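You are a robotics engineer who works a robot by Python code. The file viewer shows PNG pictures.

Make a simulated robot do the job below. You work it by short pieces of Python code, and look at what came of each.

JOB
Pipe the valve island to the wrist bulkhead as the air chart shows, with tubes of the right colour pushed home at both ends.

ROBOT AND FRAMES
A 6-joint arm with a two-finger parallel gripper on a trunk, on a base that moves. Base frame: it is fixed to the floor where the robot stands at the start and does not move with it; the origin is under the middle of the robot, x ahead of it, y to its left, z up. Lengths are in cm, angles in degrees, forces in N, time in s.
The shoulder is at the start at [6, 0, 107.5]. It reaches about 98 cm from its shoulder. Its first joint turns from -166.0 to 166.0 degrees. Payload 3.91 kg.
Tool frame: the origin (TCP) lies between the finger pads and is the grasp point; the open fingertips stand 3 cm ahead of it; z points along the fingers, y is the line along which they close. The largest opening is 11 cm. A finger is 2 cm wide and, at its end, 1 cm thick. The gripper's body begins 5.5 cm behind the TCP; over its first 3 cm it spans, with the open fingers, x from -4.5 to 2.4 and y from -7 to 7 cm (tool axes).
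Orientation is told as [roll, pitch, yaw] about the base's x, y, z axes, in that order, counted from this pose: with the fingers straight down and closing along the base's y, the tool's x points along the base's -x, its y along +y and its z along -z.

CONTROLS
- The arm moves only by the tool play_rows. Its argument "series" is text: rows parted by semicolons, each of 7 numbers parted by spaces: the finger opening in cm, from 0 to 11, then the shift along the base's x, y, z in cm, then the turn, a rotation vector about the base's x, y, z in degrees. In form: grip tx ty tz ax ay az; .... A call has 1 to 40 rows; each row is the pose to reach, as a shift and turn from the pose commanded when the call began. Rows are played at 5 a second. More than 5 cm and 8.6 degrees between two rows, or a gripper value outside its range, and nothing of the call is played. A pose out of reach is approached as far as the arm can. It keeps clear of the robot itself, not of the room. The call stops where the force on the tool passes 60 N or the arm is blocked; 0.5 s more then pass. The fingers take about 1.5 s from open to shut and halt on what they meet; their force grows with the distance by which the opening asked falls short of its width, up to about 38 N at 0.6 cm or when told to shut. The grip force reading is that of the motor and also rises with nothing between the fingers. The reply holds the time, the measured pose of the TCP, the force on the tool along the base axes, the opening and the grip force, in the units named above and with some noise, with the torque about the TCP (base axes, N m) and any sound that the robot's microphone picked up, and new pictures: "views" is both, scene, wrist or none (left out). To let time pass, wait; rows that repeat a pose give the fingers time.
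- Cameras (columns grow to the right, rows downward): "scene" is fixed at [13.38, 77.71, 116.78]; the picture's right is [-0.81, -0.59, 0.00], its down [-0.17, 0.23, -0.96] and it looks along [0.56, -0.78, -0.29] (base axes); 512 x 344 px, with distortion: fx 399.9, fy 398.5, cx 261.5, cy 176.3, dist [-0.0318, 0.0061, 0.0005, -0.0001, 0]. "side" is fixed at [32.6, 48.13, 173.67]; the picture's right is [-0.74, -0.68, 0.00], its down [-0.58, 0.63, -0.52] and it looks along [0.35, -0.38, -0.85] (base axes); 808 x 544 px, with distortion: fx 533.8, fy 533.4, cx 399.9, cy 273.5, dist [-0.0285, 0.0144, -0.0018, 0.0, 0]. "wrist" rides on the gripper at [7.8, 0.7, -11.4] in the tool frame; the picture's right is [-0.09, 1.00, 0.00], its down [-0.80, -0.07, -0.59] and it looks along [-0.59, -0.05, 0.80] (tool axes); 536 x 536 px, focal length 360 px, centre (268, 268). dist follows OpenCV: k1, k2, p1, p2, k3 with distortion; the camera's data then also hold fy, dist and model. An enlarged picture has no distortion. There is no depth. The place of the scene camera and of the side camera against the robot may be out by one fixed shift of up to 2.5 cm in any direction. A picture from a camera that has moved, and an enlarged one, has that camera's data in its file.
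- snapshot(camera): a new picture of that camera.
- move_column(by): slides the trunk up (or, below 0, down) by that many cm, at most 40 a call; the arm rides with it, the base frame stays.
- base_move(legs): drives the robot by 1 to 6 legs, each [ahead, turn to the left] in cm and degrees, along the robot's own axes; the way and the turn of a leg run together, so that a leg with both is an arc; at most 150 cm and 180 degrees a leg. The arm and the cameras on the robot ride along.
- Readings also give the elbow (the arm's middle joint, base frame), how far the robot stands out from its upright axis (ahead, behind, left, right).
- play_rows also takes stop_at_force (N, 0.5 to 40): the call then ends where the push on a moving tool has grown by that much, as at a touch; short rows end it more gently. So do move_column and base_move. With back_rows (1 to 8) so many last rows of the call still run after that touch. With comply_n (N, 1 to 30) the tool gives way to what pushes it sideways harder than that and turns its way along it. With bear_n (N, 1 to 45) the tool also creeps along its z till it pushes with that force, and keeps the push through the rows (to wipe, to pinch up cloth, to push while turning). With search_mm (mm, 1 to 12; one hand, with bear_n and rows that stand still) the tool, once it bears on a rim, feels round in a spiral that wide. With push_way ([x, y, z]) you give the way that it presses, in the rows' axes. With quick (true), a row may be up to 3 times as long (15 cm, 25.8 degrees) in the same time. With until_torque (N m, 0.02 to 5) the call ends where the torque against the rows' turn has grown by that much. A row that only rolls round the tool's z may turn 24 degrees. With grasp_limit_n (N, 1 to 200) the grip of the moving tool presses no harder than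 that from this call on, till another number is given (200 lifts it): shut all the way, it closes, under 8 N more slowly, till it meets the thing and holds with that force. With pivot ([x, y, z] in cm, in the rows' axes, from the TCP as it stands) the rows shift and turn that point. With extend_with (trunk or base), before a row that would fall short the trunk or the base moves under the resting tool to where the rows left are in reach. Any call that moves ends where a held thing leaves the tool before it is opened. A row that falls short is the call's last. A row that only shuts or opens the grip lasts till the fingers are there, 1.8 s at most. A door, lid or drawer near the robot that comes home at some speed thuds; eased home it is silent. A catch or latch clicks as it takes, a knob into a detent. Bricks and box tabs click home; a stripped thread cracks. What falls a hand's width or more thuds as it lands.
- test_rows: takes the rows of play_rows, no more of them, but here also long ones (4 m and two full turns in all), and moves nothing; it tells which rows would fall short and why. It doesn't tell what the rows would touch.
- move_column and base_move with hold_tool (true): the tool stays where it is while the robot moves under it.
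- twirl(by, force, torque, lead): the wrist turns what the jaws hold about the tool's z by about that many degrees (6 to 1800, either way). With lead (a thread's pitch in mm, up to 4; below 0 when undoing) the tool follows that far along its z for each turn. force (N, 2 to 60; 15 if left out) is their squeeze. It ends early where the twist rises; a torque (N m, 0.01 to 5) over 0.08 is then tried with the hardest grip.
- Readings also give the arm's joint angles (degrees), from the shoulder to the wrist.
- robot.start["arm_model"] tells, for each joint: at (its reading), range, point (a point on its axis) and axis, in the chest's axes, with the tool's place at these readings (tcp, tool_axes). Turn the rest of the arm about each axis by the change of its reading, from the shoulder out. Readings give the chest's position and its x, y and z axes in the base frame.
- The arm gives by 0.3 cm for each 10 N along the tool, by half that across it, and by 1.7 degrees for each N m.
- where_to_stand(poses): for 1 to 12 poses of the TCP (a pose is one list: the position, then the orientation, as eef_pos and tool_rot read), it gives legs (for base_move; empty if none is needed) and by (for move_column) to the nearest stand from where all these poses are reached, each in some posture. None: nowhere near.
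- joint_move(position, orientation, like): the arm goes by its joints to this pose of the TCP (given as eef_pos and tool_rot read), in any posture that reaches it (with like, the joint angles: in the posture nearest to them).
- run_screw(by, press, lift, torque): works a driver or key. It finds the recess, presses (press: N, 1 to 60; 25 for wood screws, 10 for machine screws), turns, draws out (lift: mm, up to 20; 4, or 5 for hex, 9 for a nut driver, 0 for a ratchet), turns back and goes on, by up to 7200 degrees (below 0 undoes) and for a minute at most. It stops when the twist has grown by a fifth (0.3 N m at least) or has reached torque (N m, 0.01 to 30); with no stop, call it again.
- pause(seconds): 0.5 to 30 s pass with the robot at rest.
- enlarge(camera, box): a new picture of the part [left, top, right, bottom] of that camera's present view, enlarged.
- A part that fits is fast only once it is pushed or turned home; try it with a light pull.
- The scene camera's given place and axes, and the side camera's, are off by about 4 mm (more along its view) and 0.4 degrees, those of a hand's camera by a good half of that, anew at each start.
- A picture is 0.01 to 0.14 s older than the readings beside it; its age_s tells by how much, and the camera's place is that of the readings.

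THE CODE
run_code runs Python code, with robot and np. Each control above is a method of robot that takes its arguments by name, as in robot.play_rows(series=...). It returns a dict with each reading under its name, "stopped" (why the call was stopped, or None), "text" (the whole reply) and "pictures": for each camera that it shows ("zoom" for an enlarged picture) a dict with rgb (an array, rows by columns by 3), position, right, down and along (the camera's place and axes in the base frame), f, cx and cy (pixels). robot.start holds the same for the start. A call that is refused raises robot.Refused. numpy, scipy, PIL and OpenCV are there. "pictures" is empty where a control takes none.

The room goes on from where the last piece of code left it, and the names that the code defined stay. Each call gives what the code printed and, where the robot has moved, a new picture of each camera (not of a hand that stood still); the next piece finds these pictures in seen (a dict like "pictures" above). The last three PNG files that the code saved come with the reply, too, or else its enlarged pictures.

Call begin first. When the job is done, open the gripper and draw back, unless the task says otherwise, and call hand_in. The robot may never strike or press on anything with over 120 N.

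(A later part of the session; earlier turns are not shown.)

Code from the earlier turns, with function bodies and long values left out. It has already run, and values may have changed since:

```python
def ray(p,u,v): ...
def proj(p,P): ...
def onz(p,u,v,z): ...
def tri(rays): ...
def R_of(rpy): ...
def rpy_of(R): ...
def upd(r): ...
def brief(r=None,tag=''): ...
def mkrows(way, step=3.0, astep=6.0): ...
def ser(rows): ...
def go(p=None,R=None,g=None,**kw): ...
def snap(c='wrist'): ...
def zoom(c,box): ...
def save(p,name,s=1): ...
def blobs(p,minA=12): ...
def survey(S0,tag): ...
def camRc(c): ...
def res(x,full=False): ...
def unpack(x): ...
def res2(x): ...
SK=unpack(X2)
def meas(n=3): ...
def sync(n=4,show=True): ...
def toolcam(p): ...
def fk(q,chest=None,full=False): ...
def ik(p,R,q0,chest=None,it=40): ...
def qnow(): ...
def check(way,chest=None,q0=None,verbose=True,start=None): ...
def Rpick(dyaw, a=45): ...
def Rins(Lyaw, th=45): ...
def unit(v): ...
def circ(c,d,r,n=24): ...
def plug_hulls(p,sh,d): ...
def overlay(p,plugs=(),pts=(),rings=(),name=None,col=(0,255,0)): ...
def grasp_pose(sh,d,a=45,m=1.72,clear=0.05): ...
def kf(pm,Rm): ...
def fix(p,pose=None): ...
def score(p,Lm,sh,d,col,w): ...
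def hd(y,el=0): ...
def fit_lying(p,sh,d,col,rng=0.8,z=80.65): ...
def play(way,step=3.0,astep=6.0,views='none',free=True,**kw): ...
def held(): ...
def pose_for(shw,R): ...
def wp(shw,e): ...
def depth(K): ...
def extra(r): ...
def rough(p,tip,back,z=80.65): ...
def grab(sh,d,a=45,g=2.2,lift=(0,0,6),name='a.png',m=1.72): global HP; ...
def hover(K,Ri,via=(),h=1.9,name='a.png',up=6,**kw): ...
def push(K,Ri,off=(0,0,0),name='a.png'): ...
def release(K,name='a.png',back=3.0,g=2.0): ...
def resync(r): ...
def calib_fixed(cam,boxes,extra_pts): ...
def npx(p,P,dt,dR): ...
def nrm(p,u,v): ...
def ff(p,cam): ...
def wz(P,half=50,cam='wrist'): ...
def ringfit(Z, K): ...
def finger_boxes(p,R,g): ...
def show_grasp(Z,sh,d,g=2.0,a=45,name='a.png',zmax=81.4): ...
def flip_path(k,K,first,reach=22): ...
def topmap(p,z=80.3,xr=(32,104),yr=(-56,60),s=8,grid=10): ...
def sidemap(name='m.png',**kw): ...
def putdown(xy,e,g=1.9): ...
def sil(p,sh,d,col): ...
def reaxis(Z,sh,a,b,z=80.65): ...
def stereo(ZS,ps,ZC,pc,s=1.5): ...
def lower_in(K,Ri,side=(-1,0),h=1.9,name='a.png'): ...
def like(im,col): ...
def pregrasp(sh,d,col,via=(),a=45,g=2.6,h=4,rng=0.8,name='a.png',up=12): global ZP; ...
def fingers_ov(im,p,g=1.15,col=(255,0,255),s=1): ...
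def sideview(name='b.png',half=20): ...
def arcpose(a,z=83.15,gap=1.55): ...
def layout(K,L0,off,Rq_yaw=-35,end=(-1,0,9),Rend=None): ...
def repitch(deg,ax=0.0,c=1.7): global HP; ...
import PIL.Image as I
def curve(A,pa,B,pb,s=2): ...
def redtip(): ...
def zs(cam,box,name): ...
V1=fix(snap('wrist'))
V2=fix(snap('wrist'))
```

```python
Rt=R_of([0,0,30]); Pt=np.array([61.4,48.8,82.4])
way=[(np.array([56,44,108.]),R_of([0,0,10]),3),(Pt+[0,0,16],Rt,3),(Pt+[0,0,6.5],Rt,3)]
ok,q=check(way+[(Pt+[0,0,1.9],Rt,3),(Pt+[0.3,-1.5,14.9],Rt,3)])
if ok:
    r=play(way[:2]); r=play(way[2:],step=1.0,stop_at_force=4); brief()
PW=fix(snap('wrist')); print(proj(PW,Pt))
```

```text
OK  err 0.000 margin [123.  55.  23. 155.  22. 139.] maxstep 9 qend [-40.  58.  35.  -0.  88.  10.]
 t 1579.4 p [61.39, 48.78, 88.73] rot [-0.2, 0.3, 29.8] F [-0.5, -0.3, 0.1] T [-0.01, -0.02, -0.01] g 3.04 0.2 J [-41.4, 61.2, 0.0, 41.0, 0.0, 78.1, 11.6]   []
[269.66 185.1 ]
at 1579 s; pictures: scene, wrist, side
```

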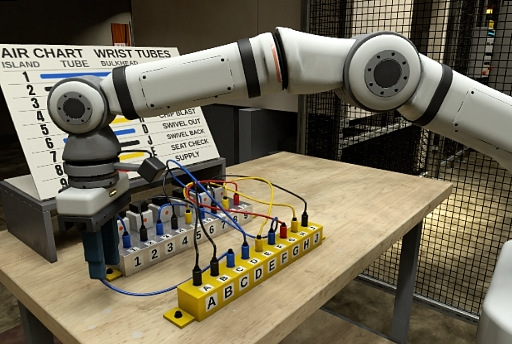

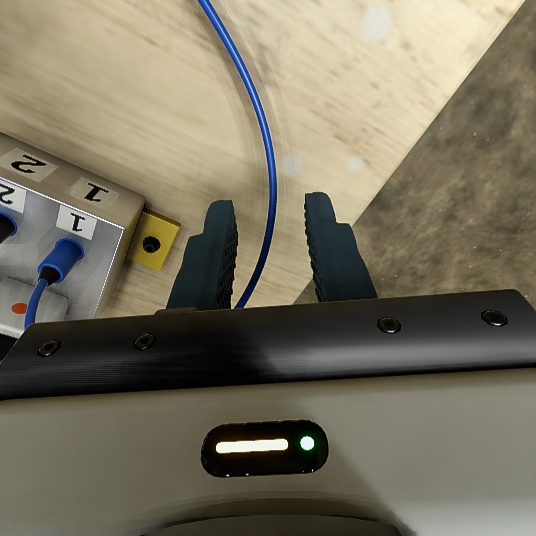

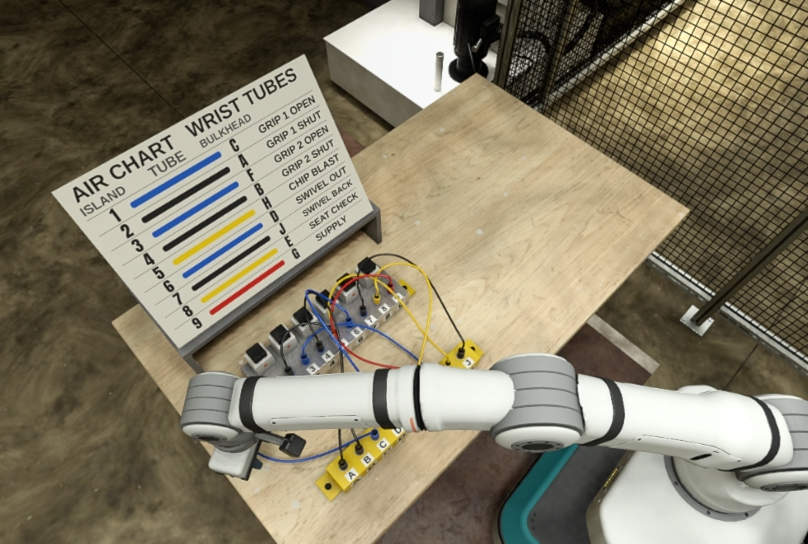

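```python
r=go(Pt+[-0.05,0.1,1.8],Rt,step=0.8,stop_at_force=4); brief()
r=go(g=0.9,free=False); r=go(g=0.28,free=False); robot.pause(seconds=0.6); brief()
r=play([(Pt+[-0.2,0.5,7.0],Rt,0.28),(Pt+[0.3,-1.5,14.5],Rt,0.28)],step=0.8,stop_at_force=3); brief()
zs('scene',[70,180,270,314],'a.png')
```

```text
t 1581.7 p [61.39, 48.89, 84.18] rot [-0.2, 0.3, 29.8] F [-0.8, 0.2, -0.2] T [-0.01, 0.0, 0.03] g 3.04 0.0 J [-41.5, 63.4, 0.0, 43.9, 0.0, 73.0, 11.7]   []
 t 1583.5 p [61.33, 49.01, 84.27] rot [0.0, -0.2, 29.8] F [0.0, 0.0, 0.2] T [0.04, -0.01, 0.01] g 0.34 7.1 J [-41.5, 63.0, 0.0, 44.5, 0.0, 72.3, 11.7]   []
 t 1589.8 p [61.76, 47.37, 96.83] rot [0.0, -0.2, 29.8] F [-0.3, 0.2, 1.0] T [-0.02, 0.02, -0.01] g 0.34 6.2 J [-40.4, 57.6, 0.0, 35.6, 0.0, 86.6, 10.6]   []
at 1590 s; pictures: scene, wrist, side, a.png
```

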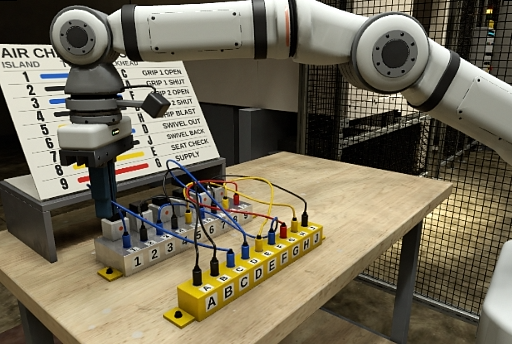

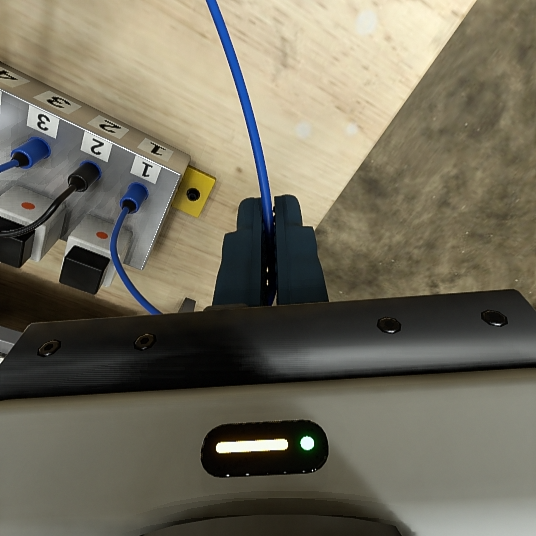

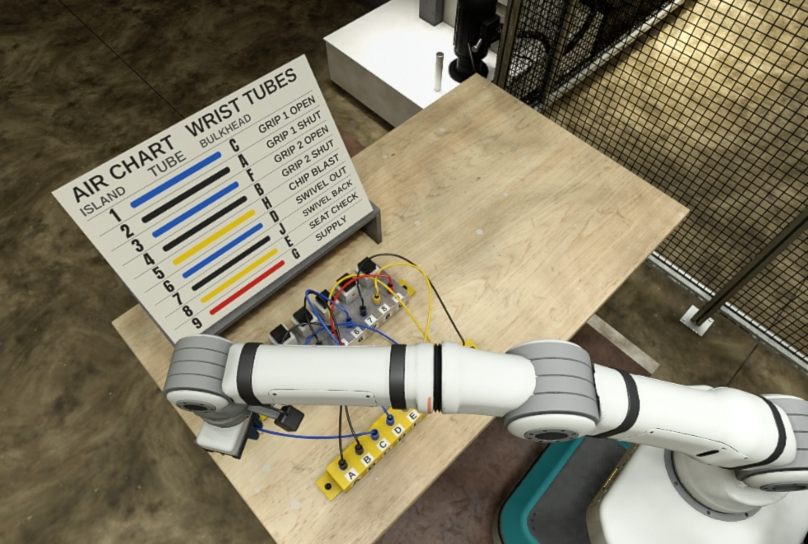

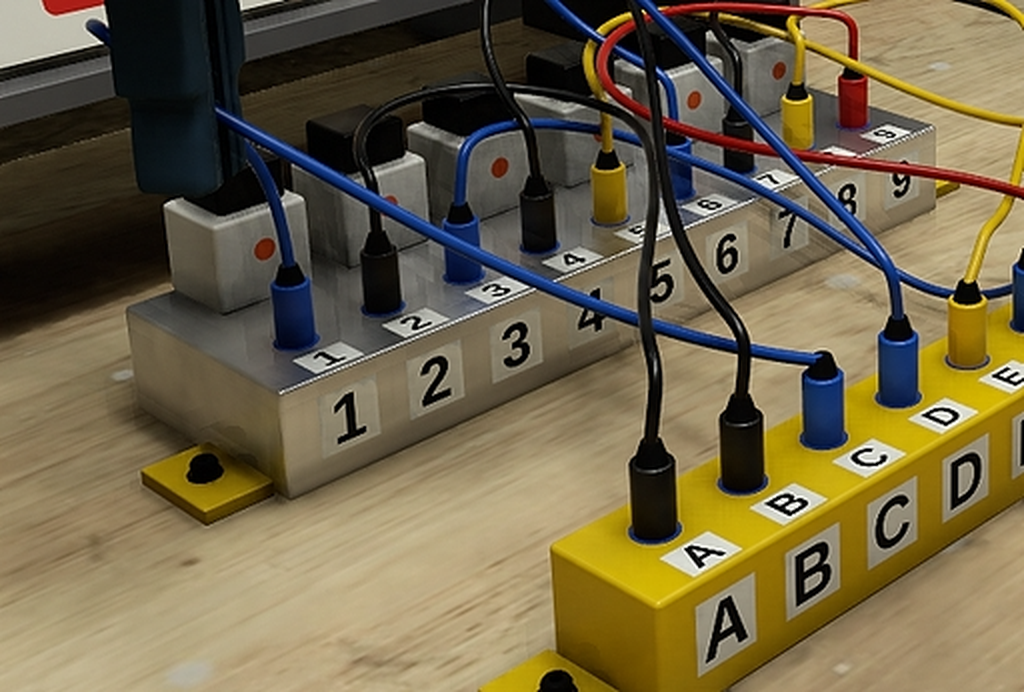

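```python
w=[(np.array([61.3,44.5,100.3]),Rt,0.28),(np.array([60.5,41.5,102.8]),Rt,0.28)]
ok,q=check(w+[(np.array([57,42,110.]),Rt,3)])
r=play(w,step=0.6,stop_at_force=3); brief()
zs('scene',[70,150,270,284],'a.png')
robot.pause(seconds=1)
r=go(g=3,free=False); robot.pause(seconds=2)
r=go([57,42,110],Rt,step=1.0,stop_at_force=4); robot.pause(seconds=2)
zs('scene',[70,160,270,294],'b.png')
```

```text
OK  err 0.000 margin [124.  60.  34. 164.  22. 161.] maxstep 4 qend [-40.  41.  46.  -0.  93.  10.]
 t 1593.6 p [60.53, 41.47, 102.67] rot [0.0, -0.2, 29.8] F [0.0, -0.9, -2.1] T [0.0, 0.0, -0.02] g 0.34 6.3 J [-37.3, 45.4, 0.0, 49.8, 0.0, 84.6, 7.5]   []
at 1603 s; pictures: scene, wrist, side, a.png, b.png
```

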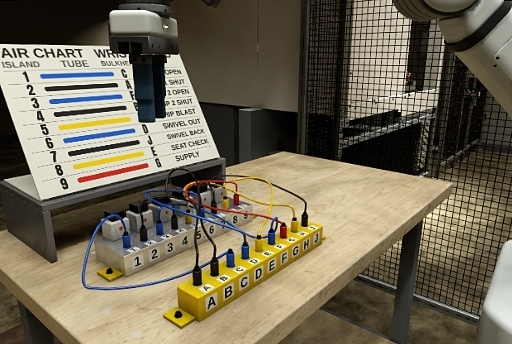

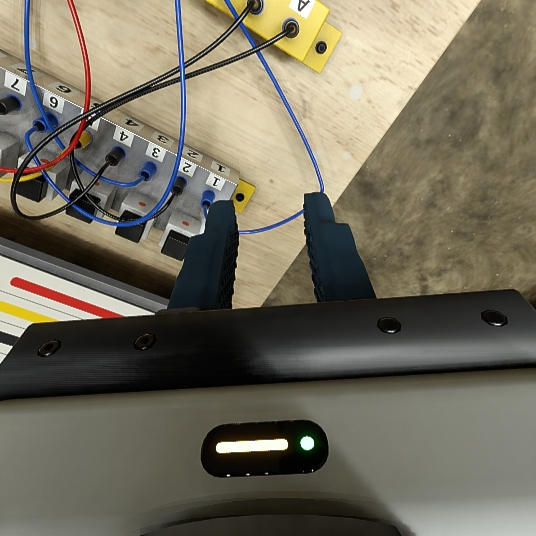

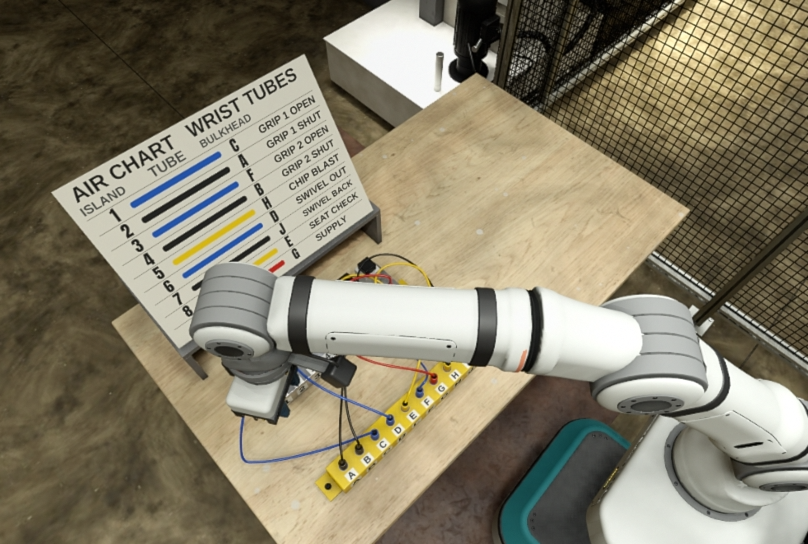

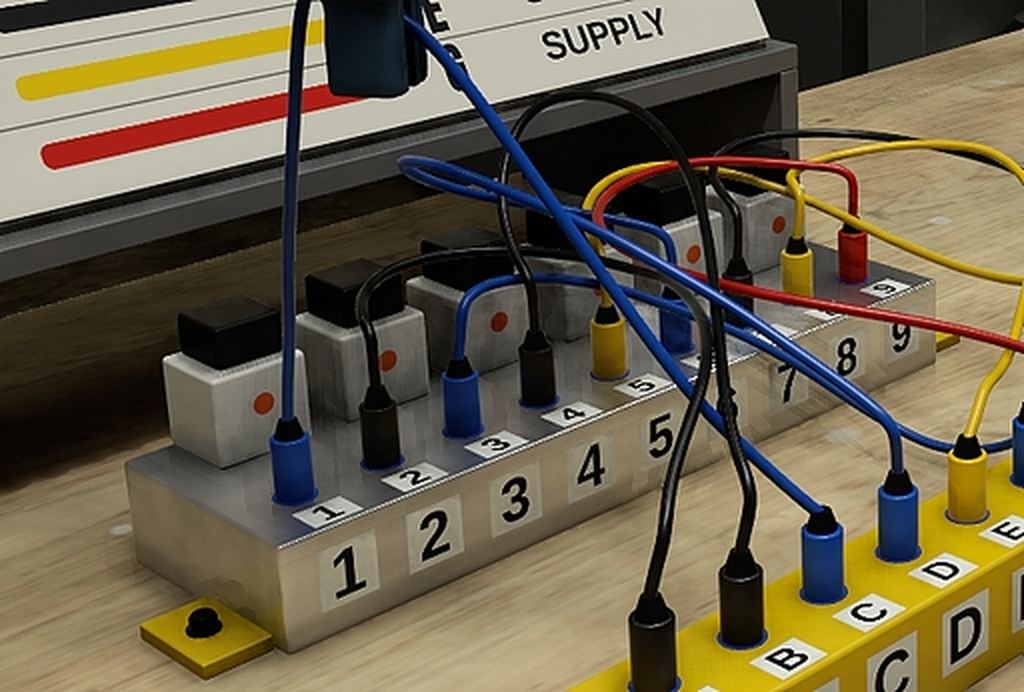

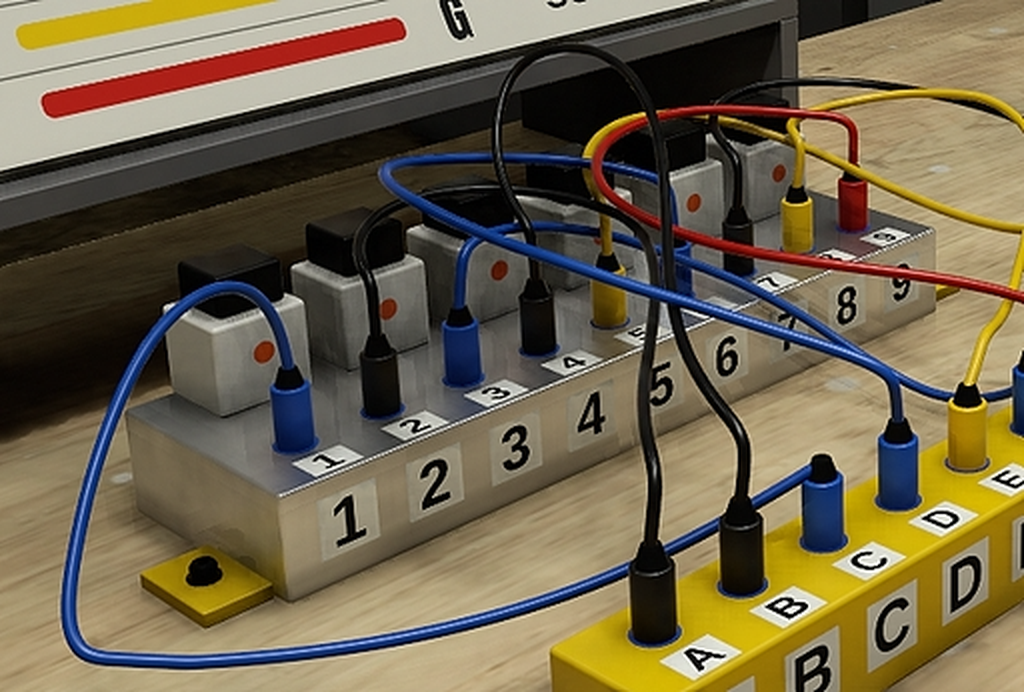

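```python
r=play([(np.array([50,32,111.]),R_of([0,-10,0]),11),(np.array([52,27,109.]),R_of([0,-22,-3.6]),11)])
def zw(P,half,name):
    Z=wz(P,half,'wrist'); I.fromarray(Z['rgb']).resize((900,900),I.LANCZOS).save(name)
K=lambda k: SK[str(k)] if str(k) in SK else SK[k]
zw((K(2)+K(3))/2+np.array([0,0,1]),70,'a.png')
zw((K(7))+np.array([0,0,1]),75,'b.png')
r=go([43,27,108],R_of([0,-12,-3.6]),11)
I.fromarray(snap('wrist')['rgb'][:330]).resize((1340,825),I.LANCZOS).save('c.png')
```

```text
at 1607 s; pictures: scene, wrist, side, a.png, b.png, c.png
```

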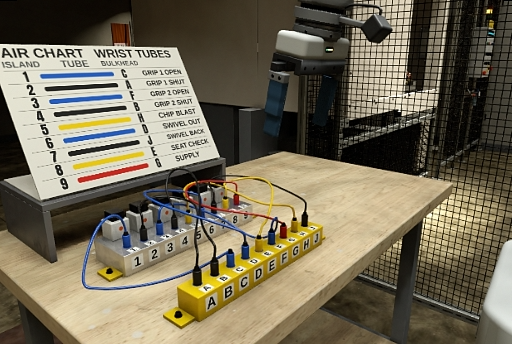

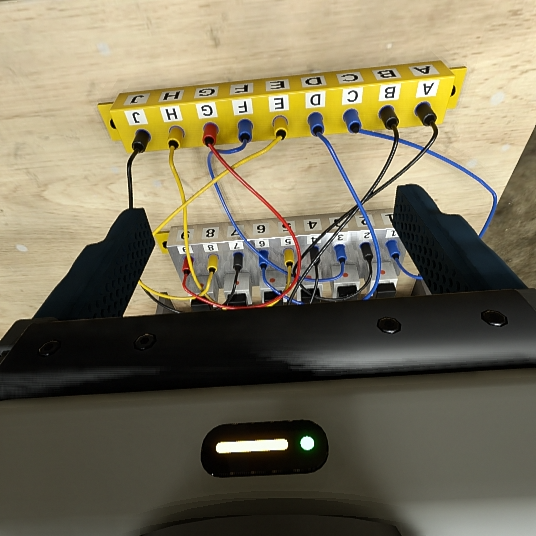

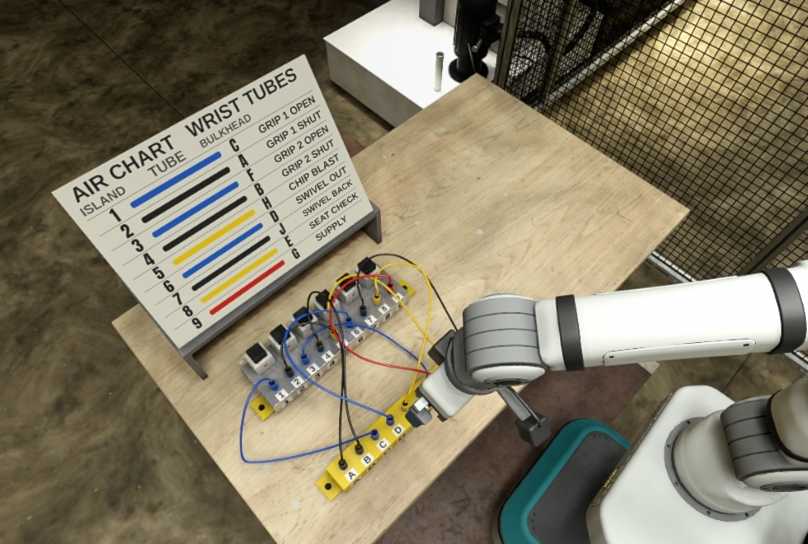

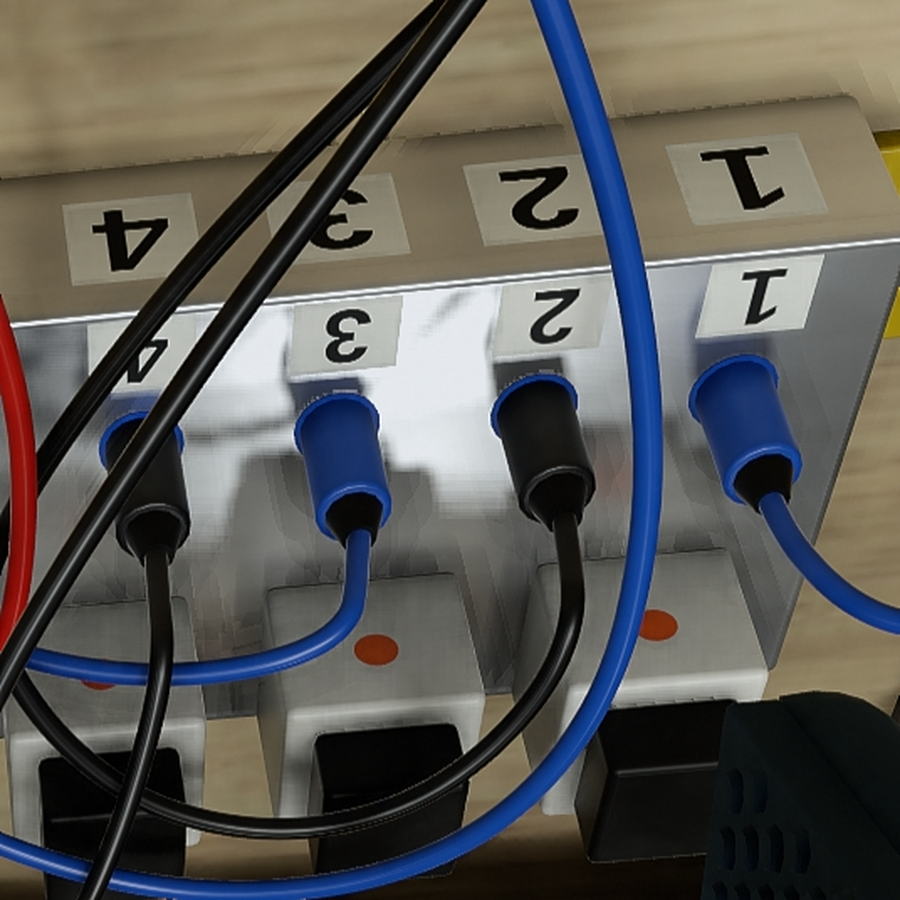

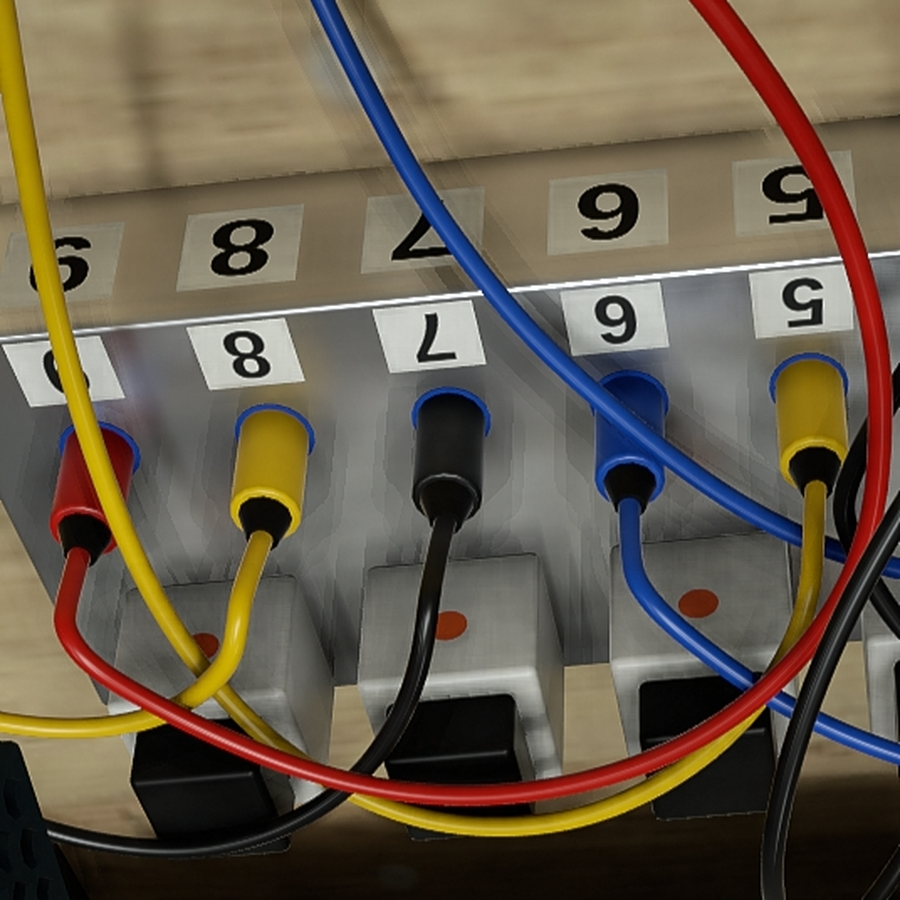

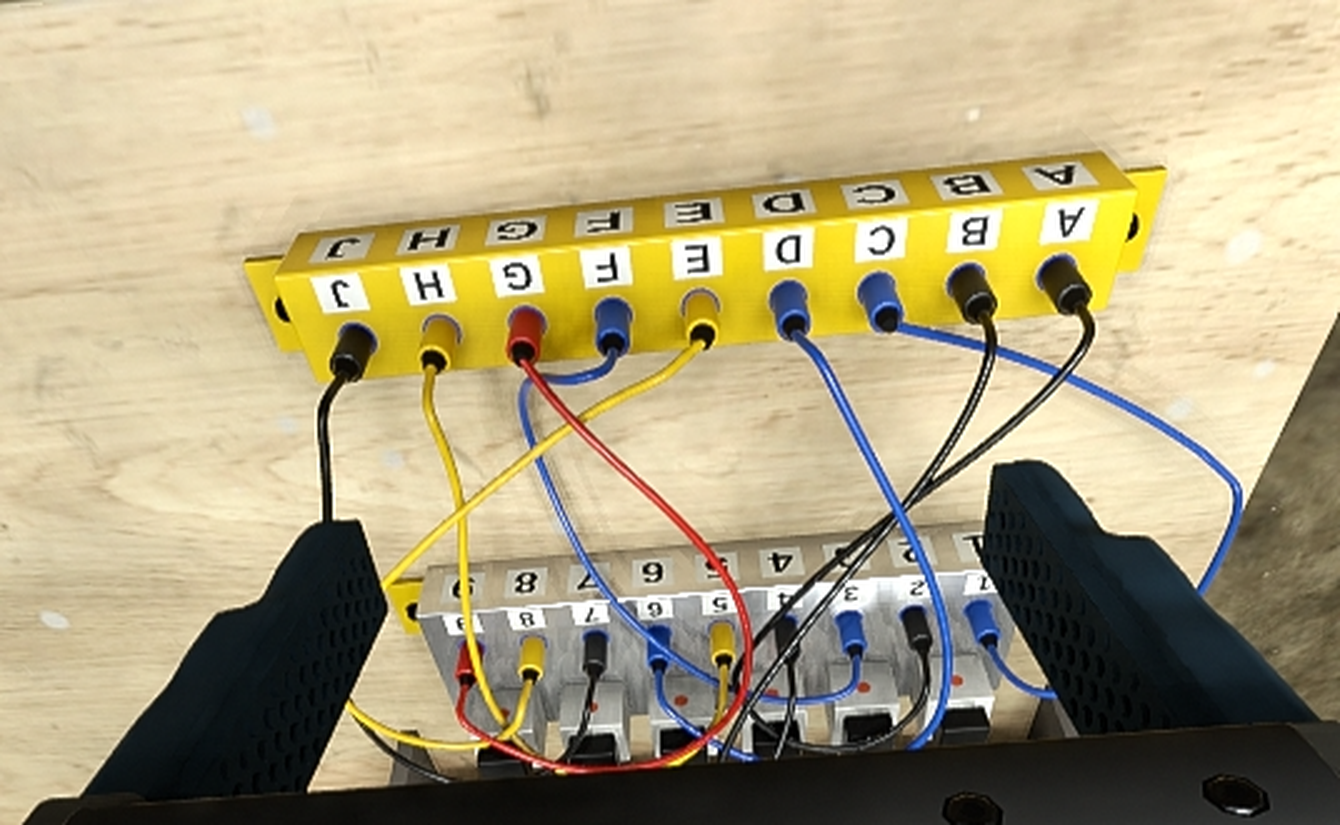

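```python
w=[(np.array([42,5,112.]),R_of([0,0,0]),11),(np.array([35,-22,112.]),R_of([0,0,0]),11)]
ok,q=check(w)
if ok: r=play(w); brief()
robot.pause(seconds=3)
zs('side',[200,235,500,505],'a.png')
zs('scene',[0,40,230,205],'b.png')
zs('scene',[170,195,330,302],'c.png')
```

```text
OK  err 0.000 margin [124.  74.  33. 154.  39. 125.] maxstep 3 qend [ 37.  -6. 110.   0.  76. -37.]
 t 1610.7 p [34.91, -22.12, 112.17] rot [0.4, -0.3, -0.1] F [-0.2, -0.3, 0.1] T [0.0, 0.0, 0.04] g 10.97 0.1 J [37.6, -6.1, 0.0, 109.8, 0.5, 76.3, -37.5]   []
at 1614 s; pictures: scene, wrist, side, a.png, b.png, c.png
```

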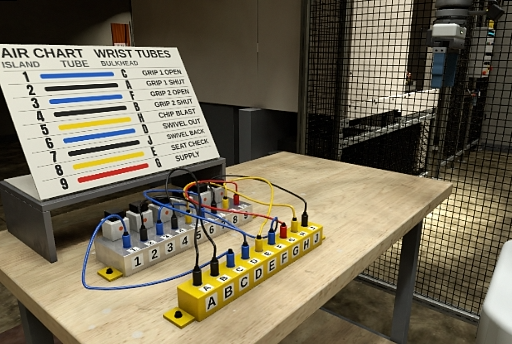

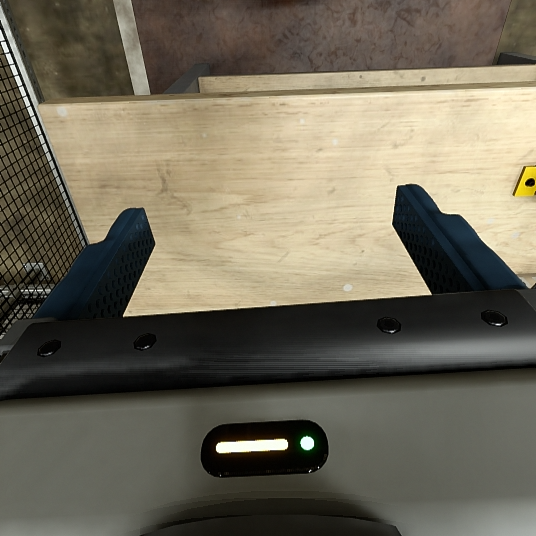

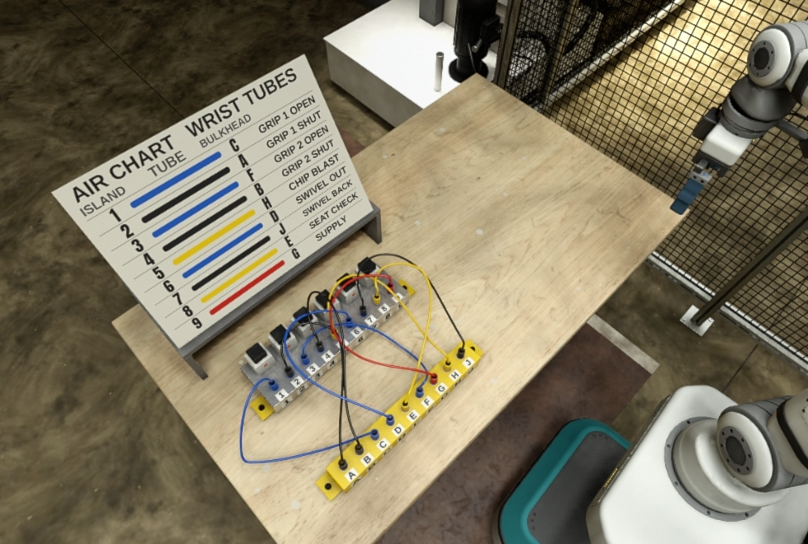

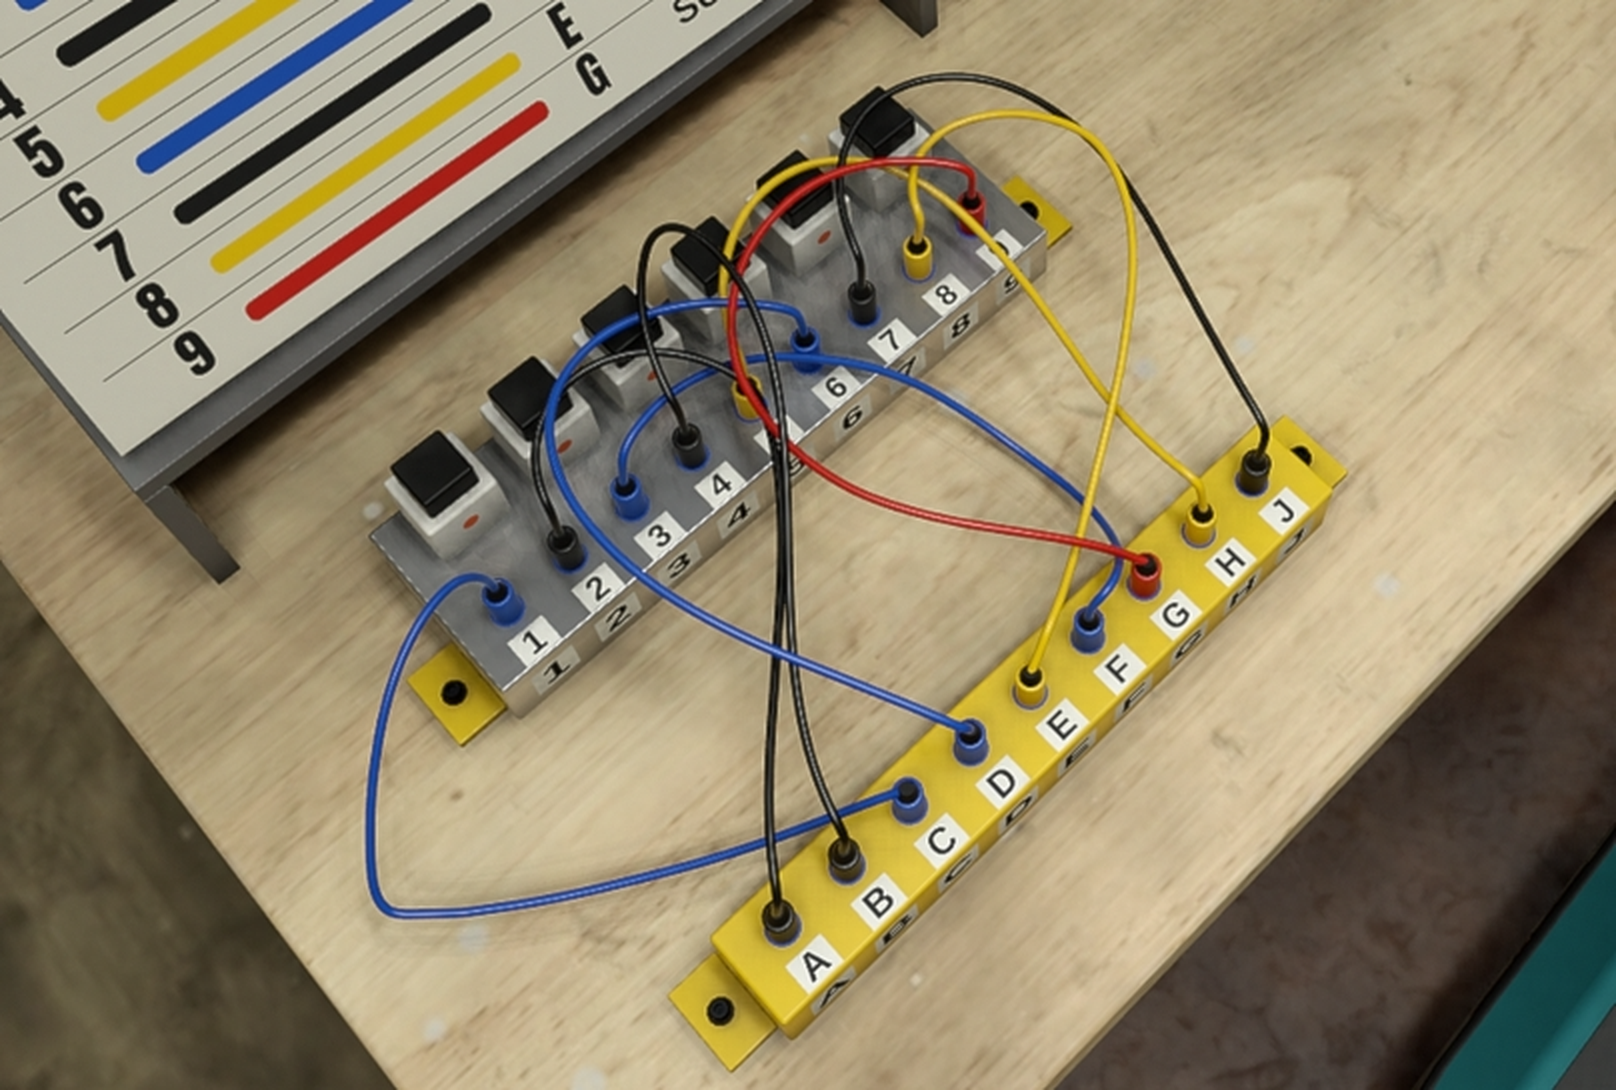

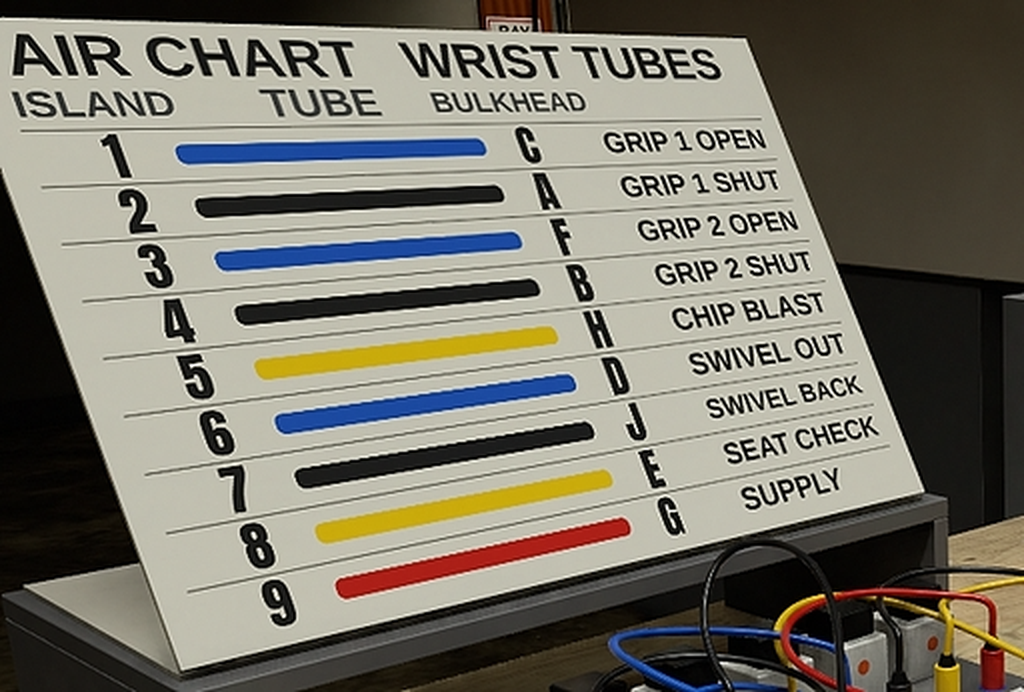

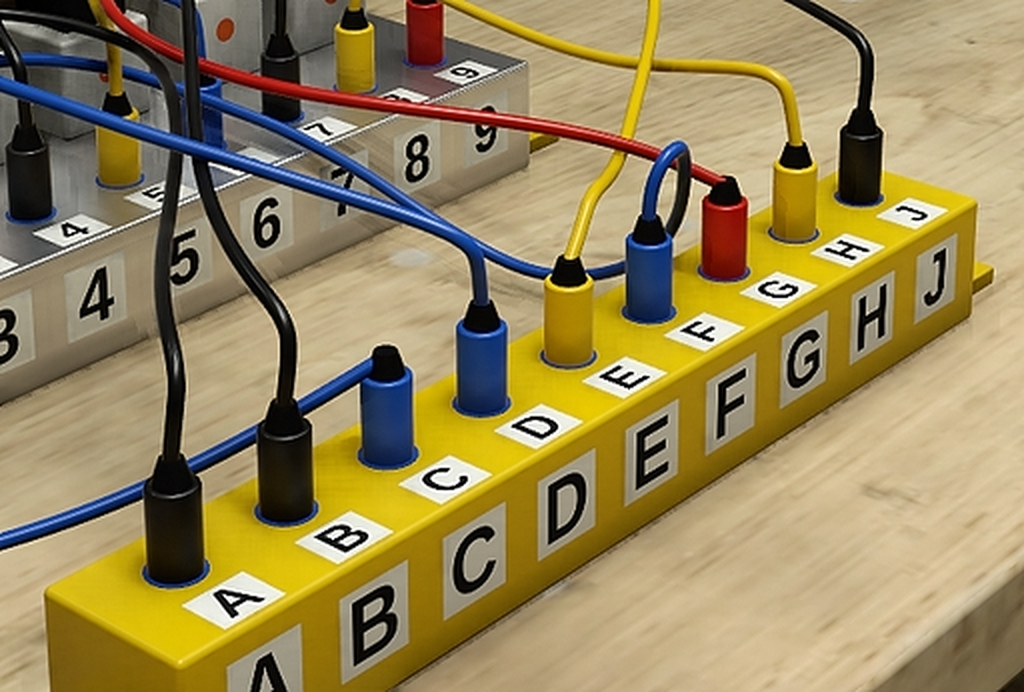

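Request:
hand_in()

```text
Handed in.
```

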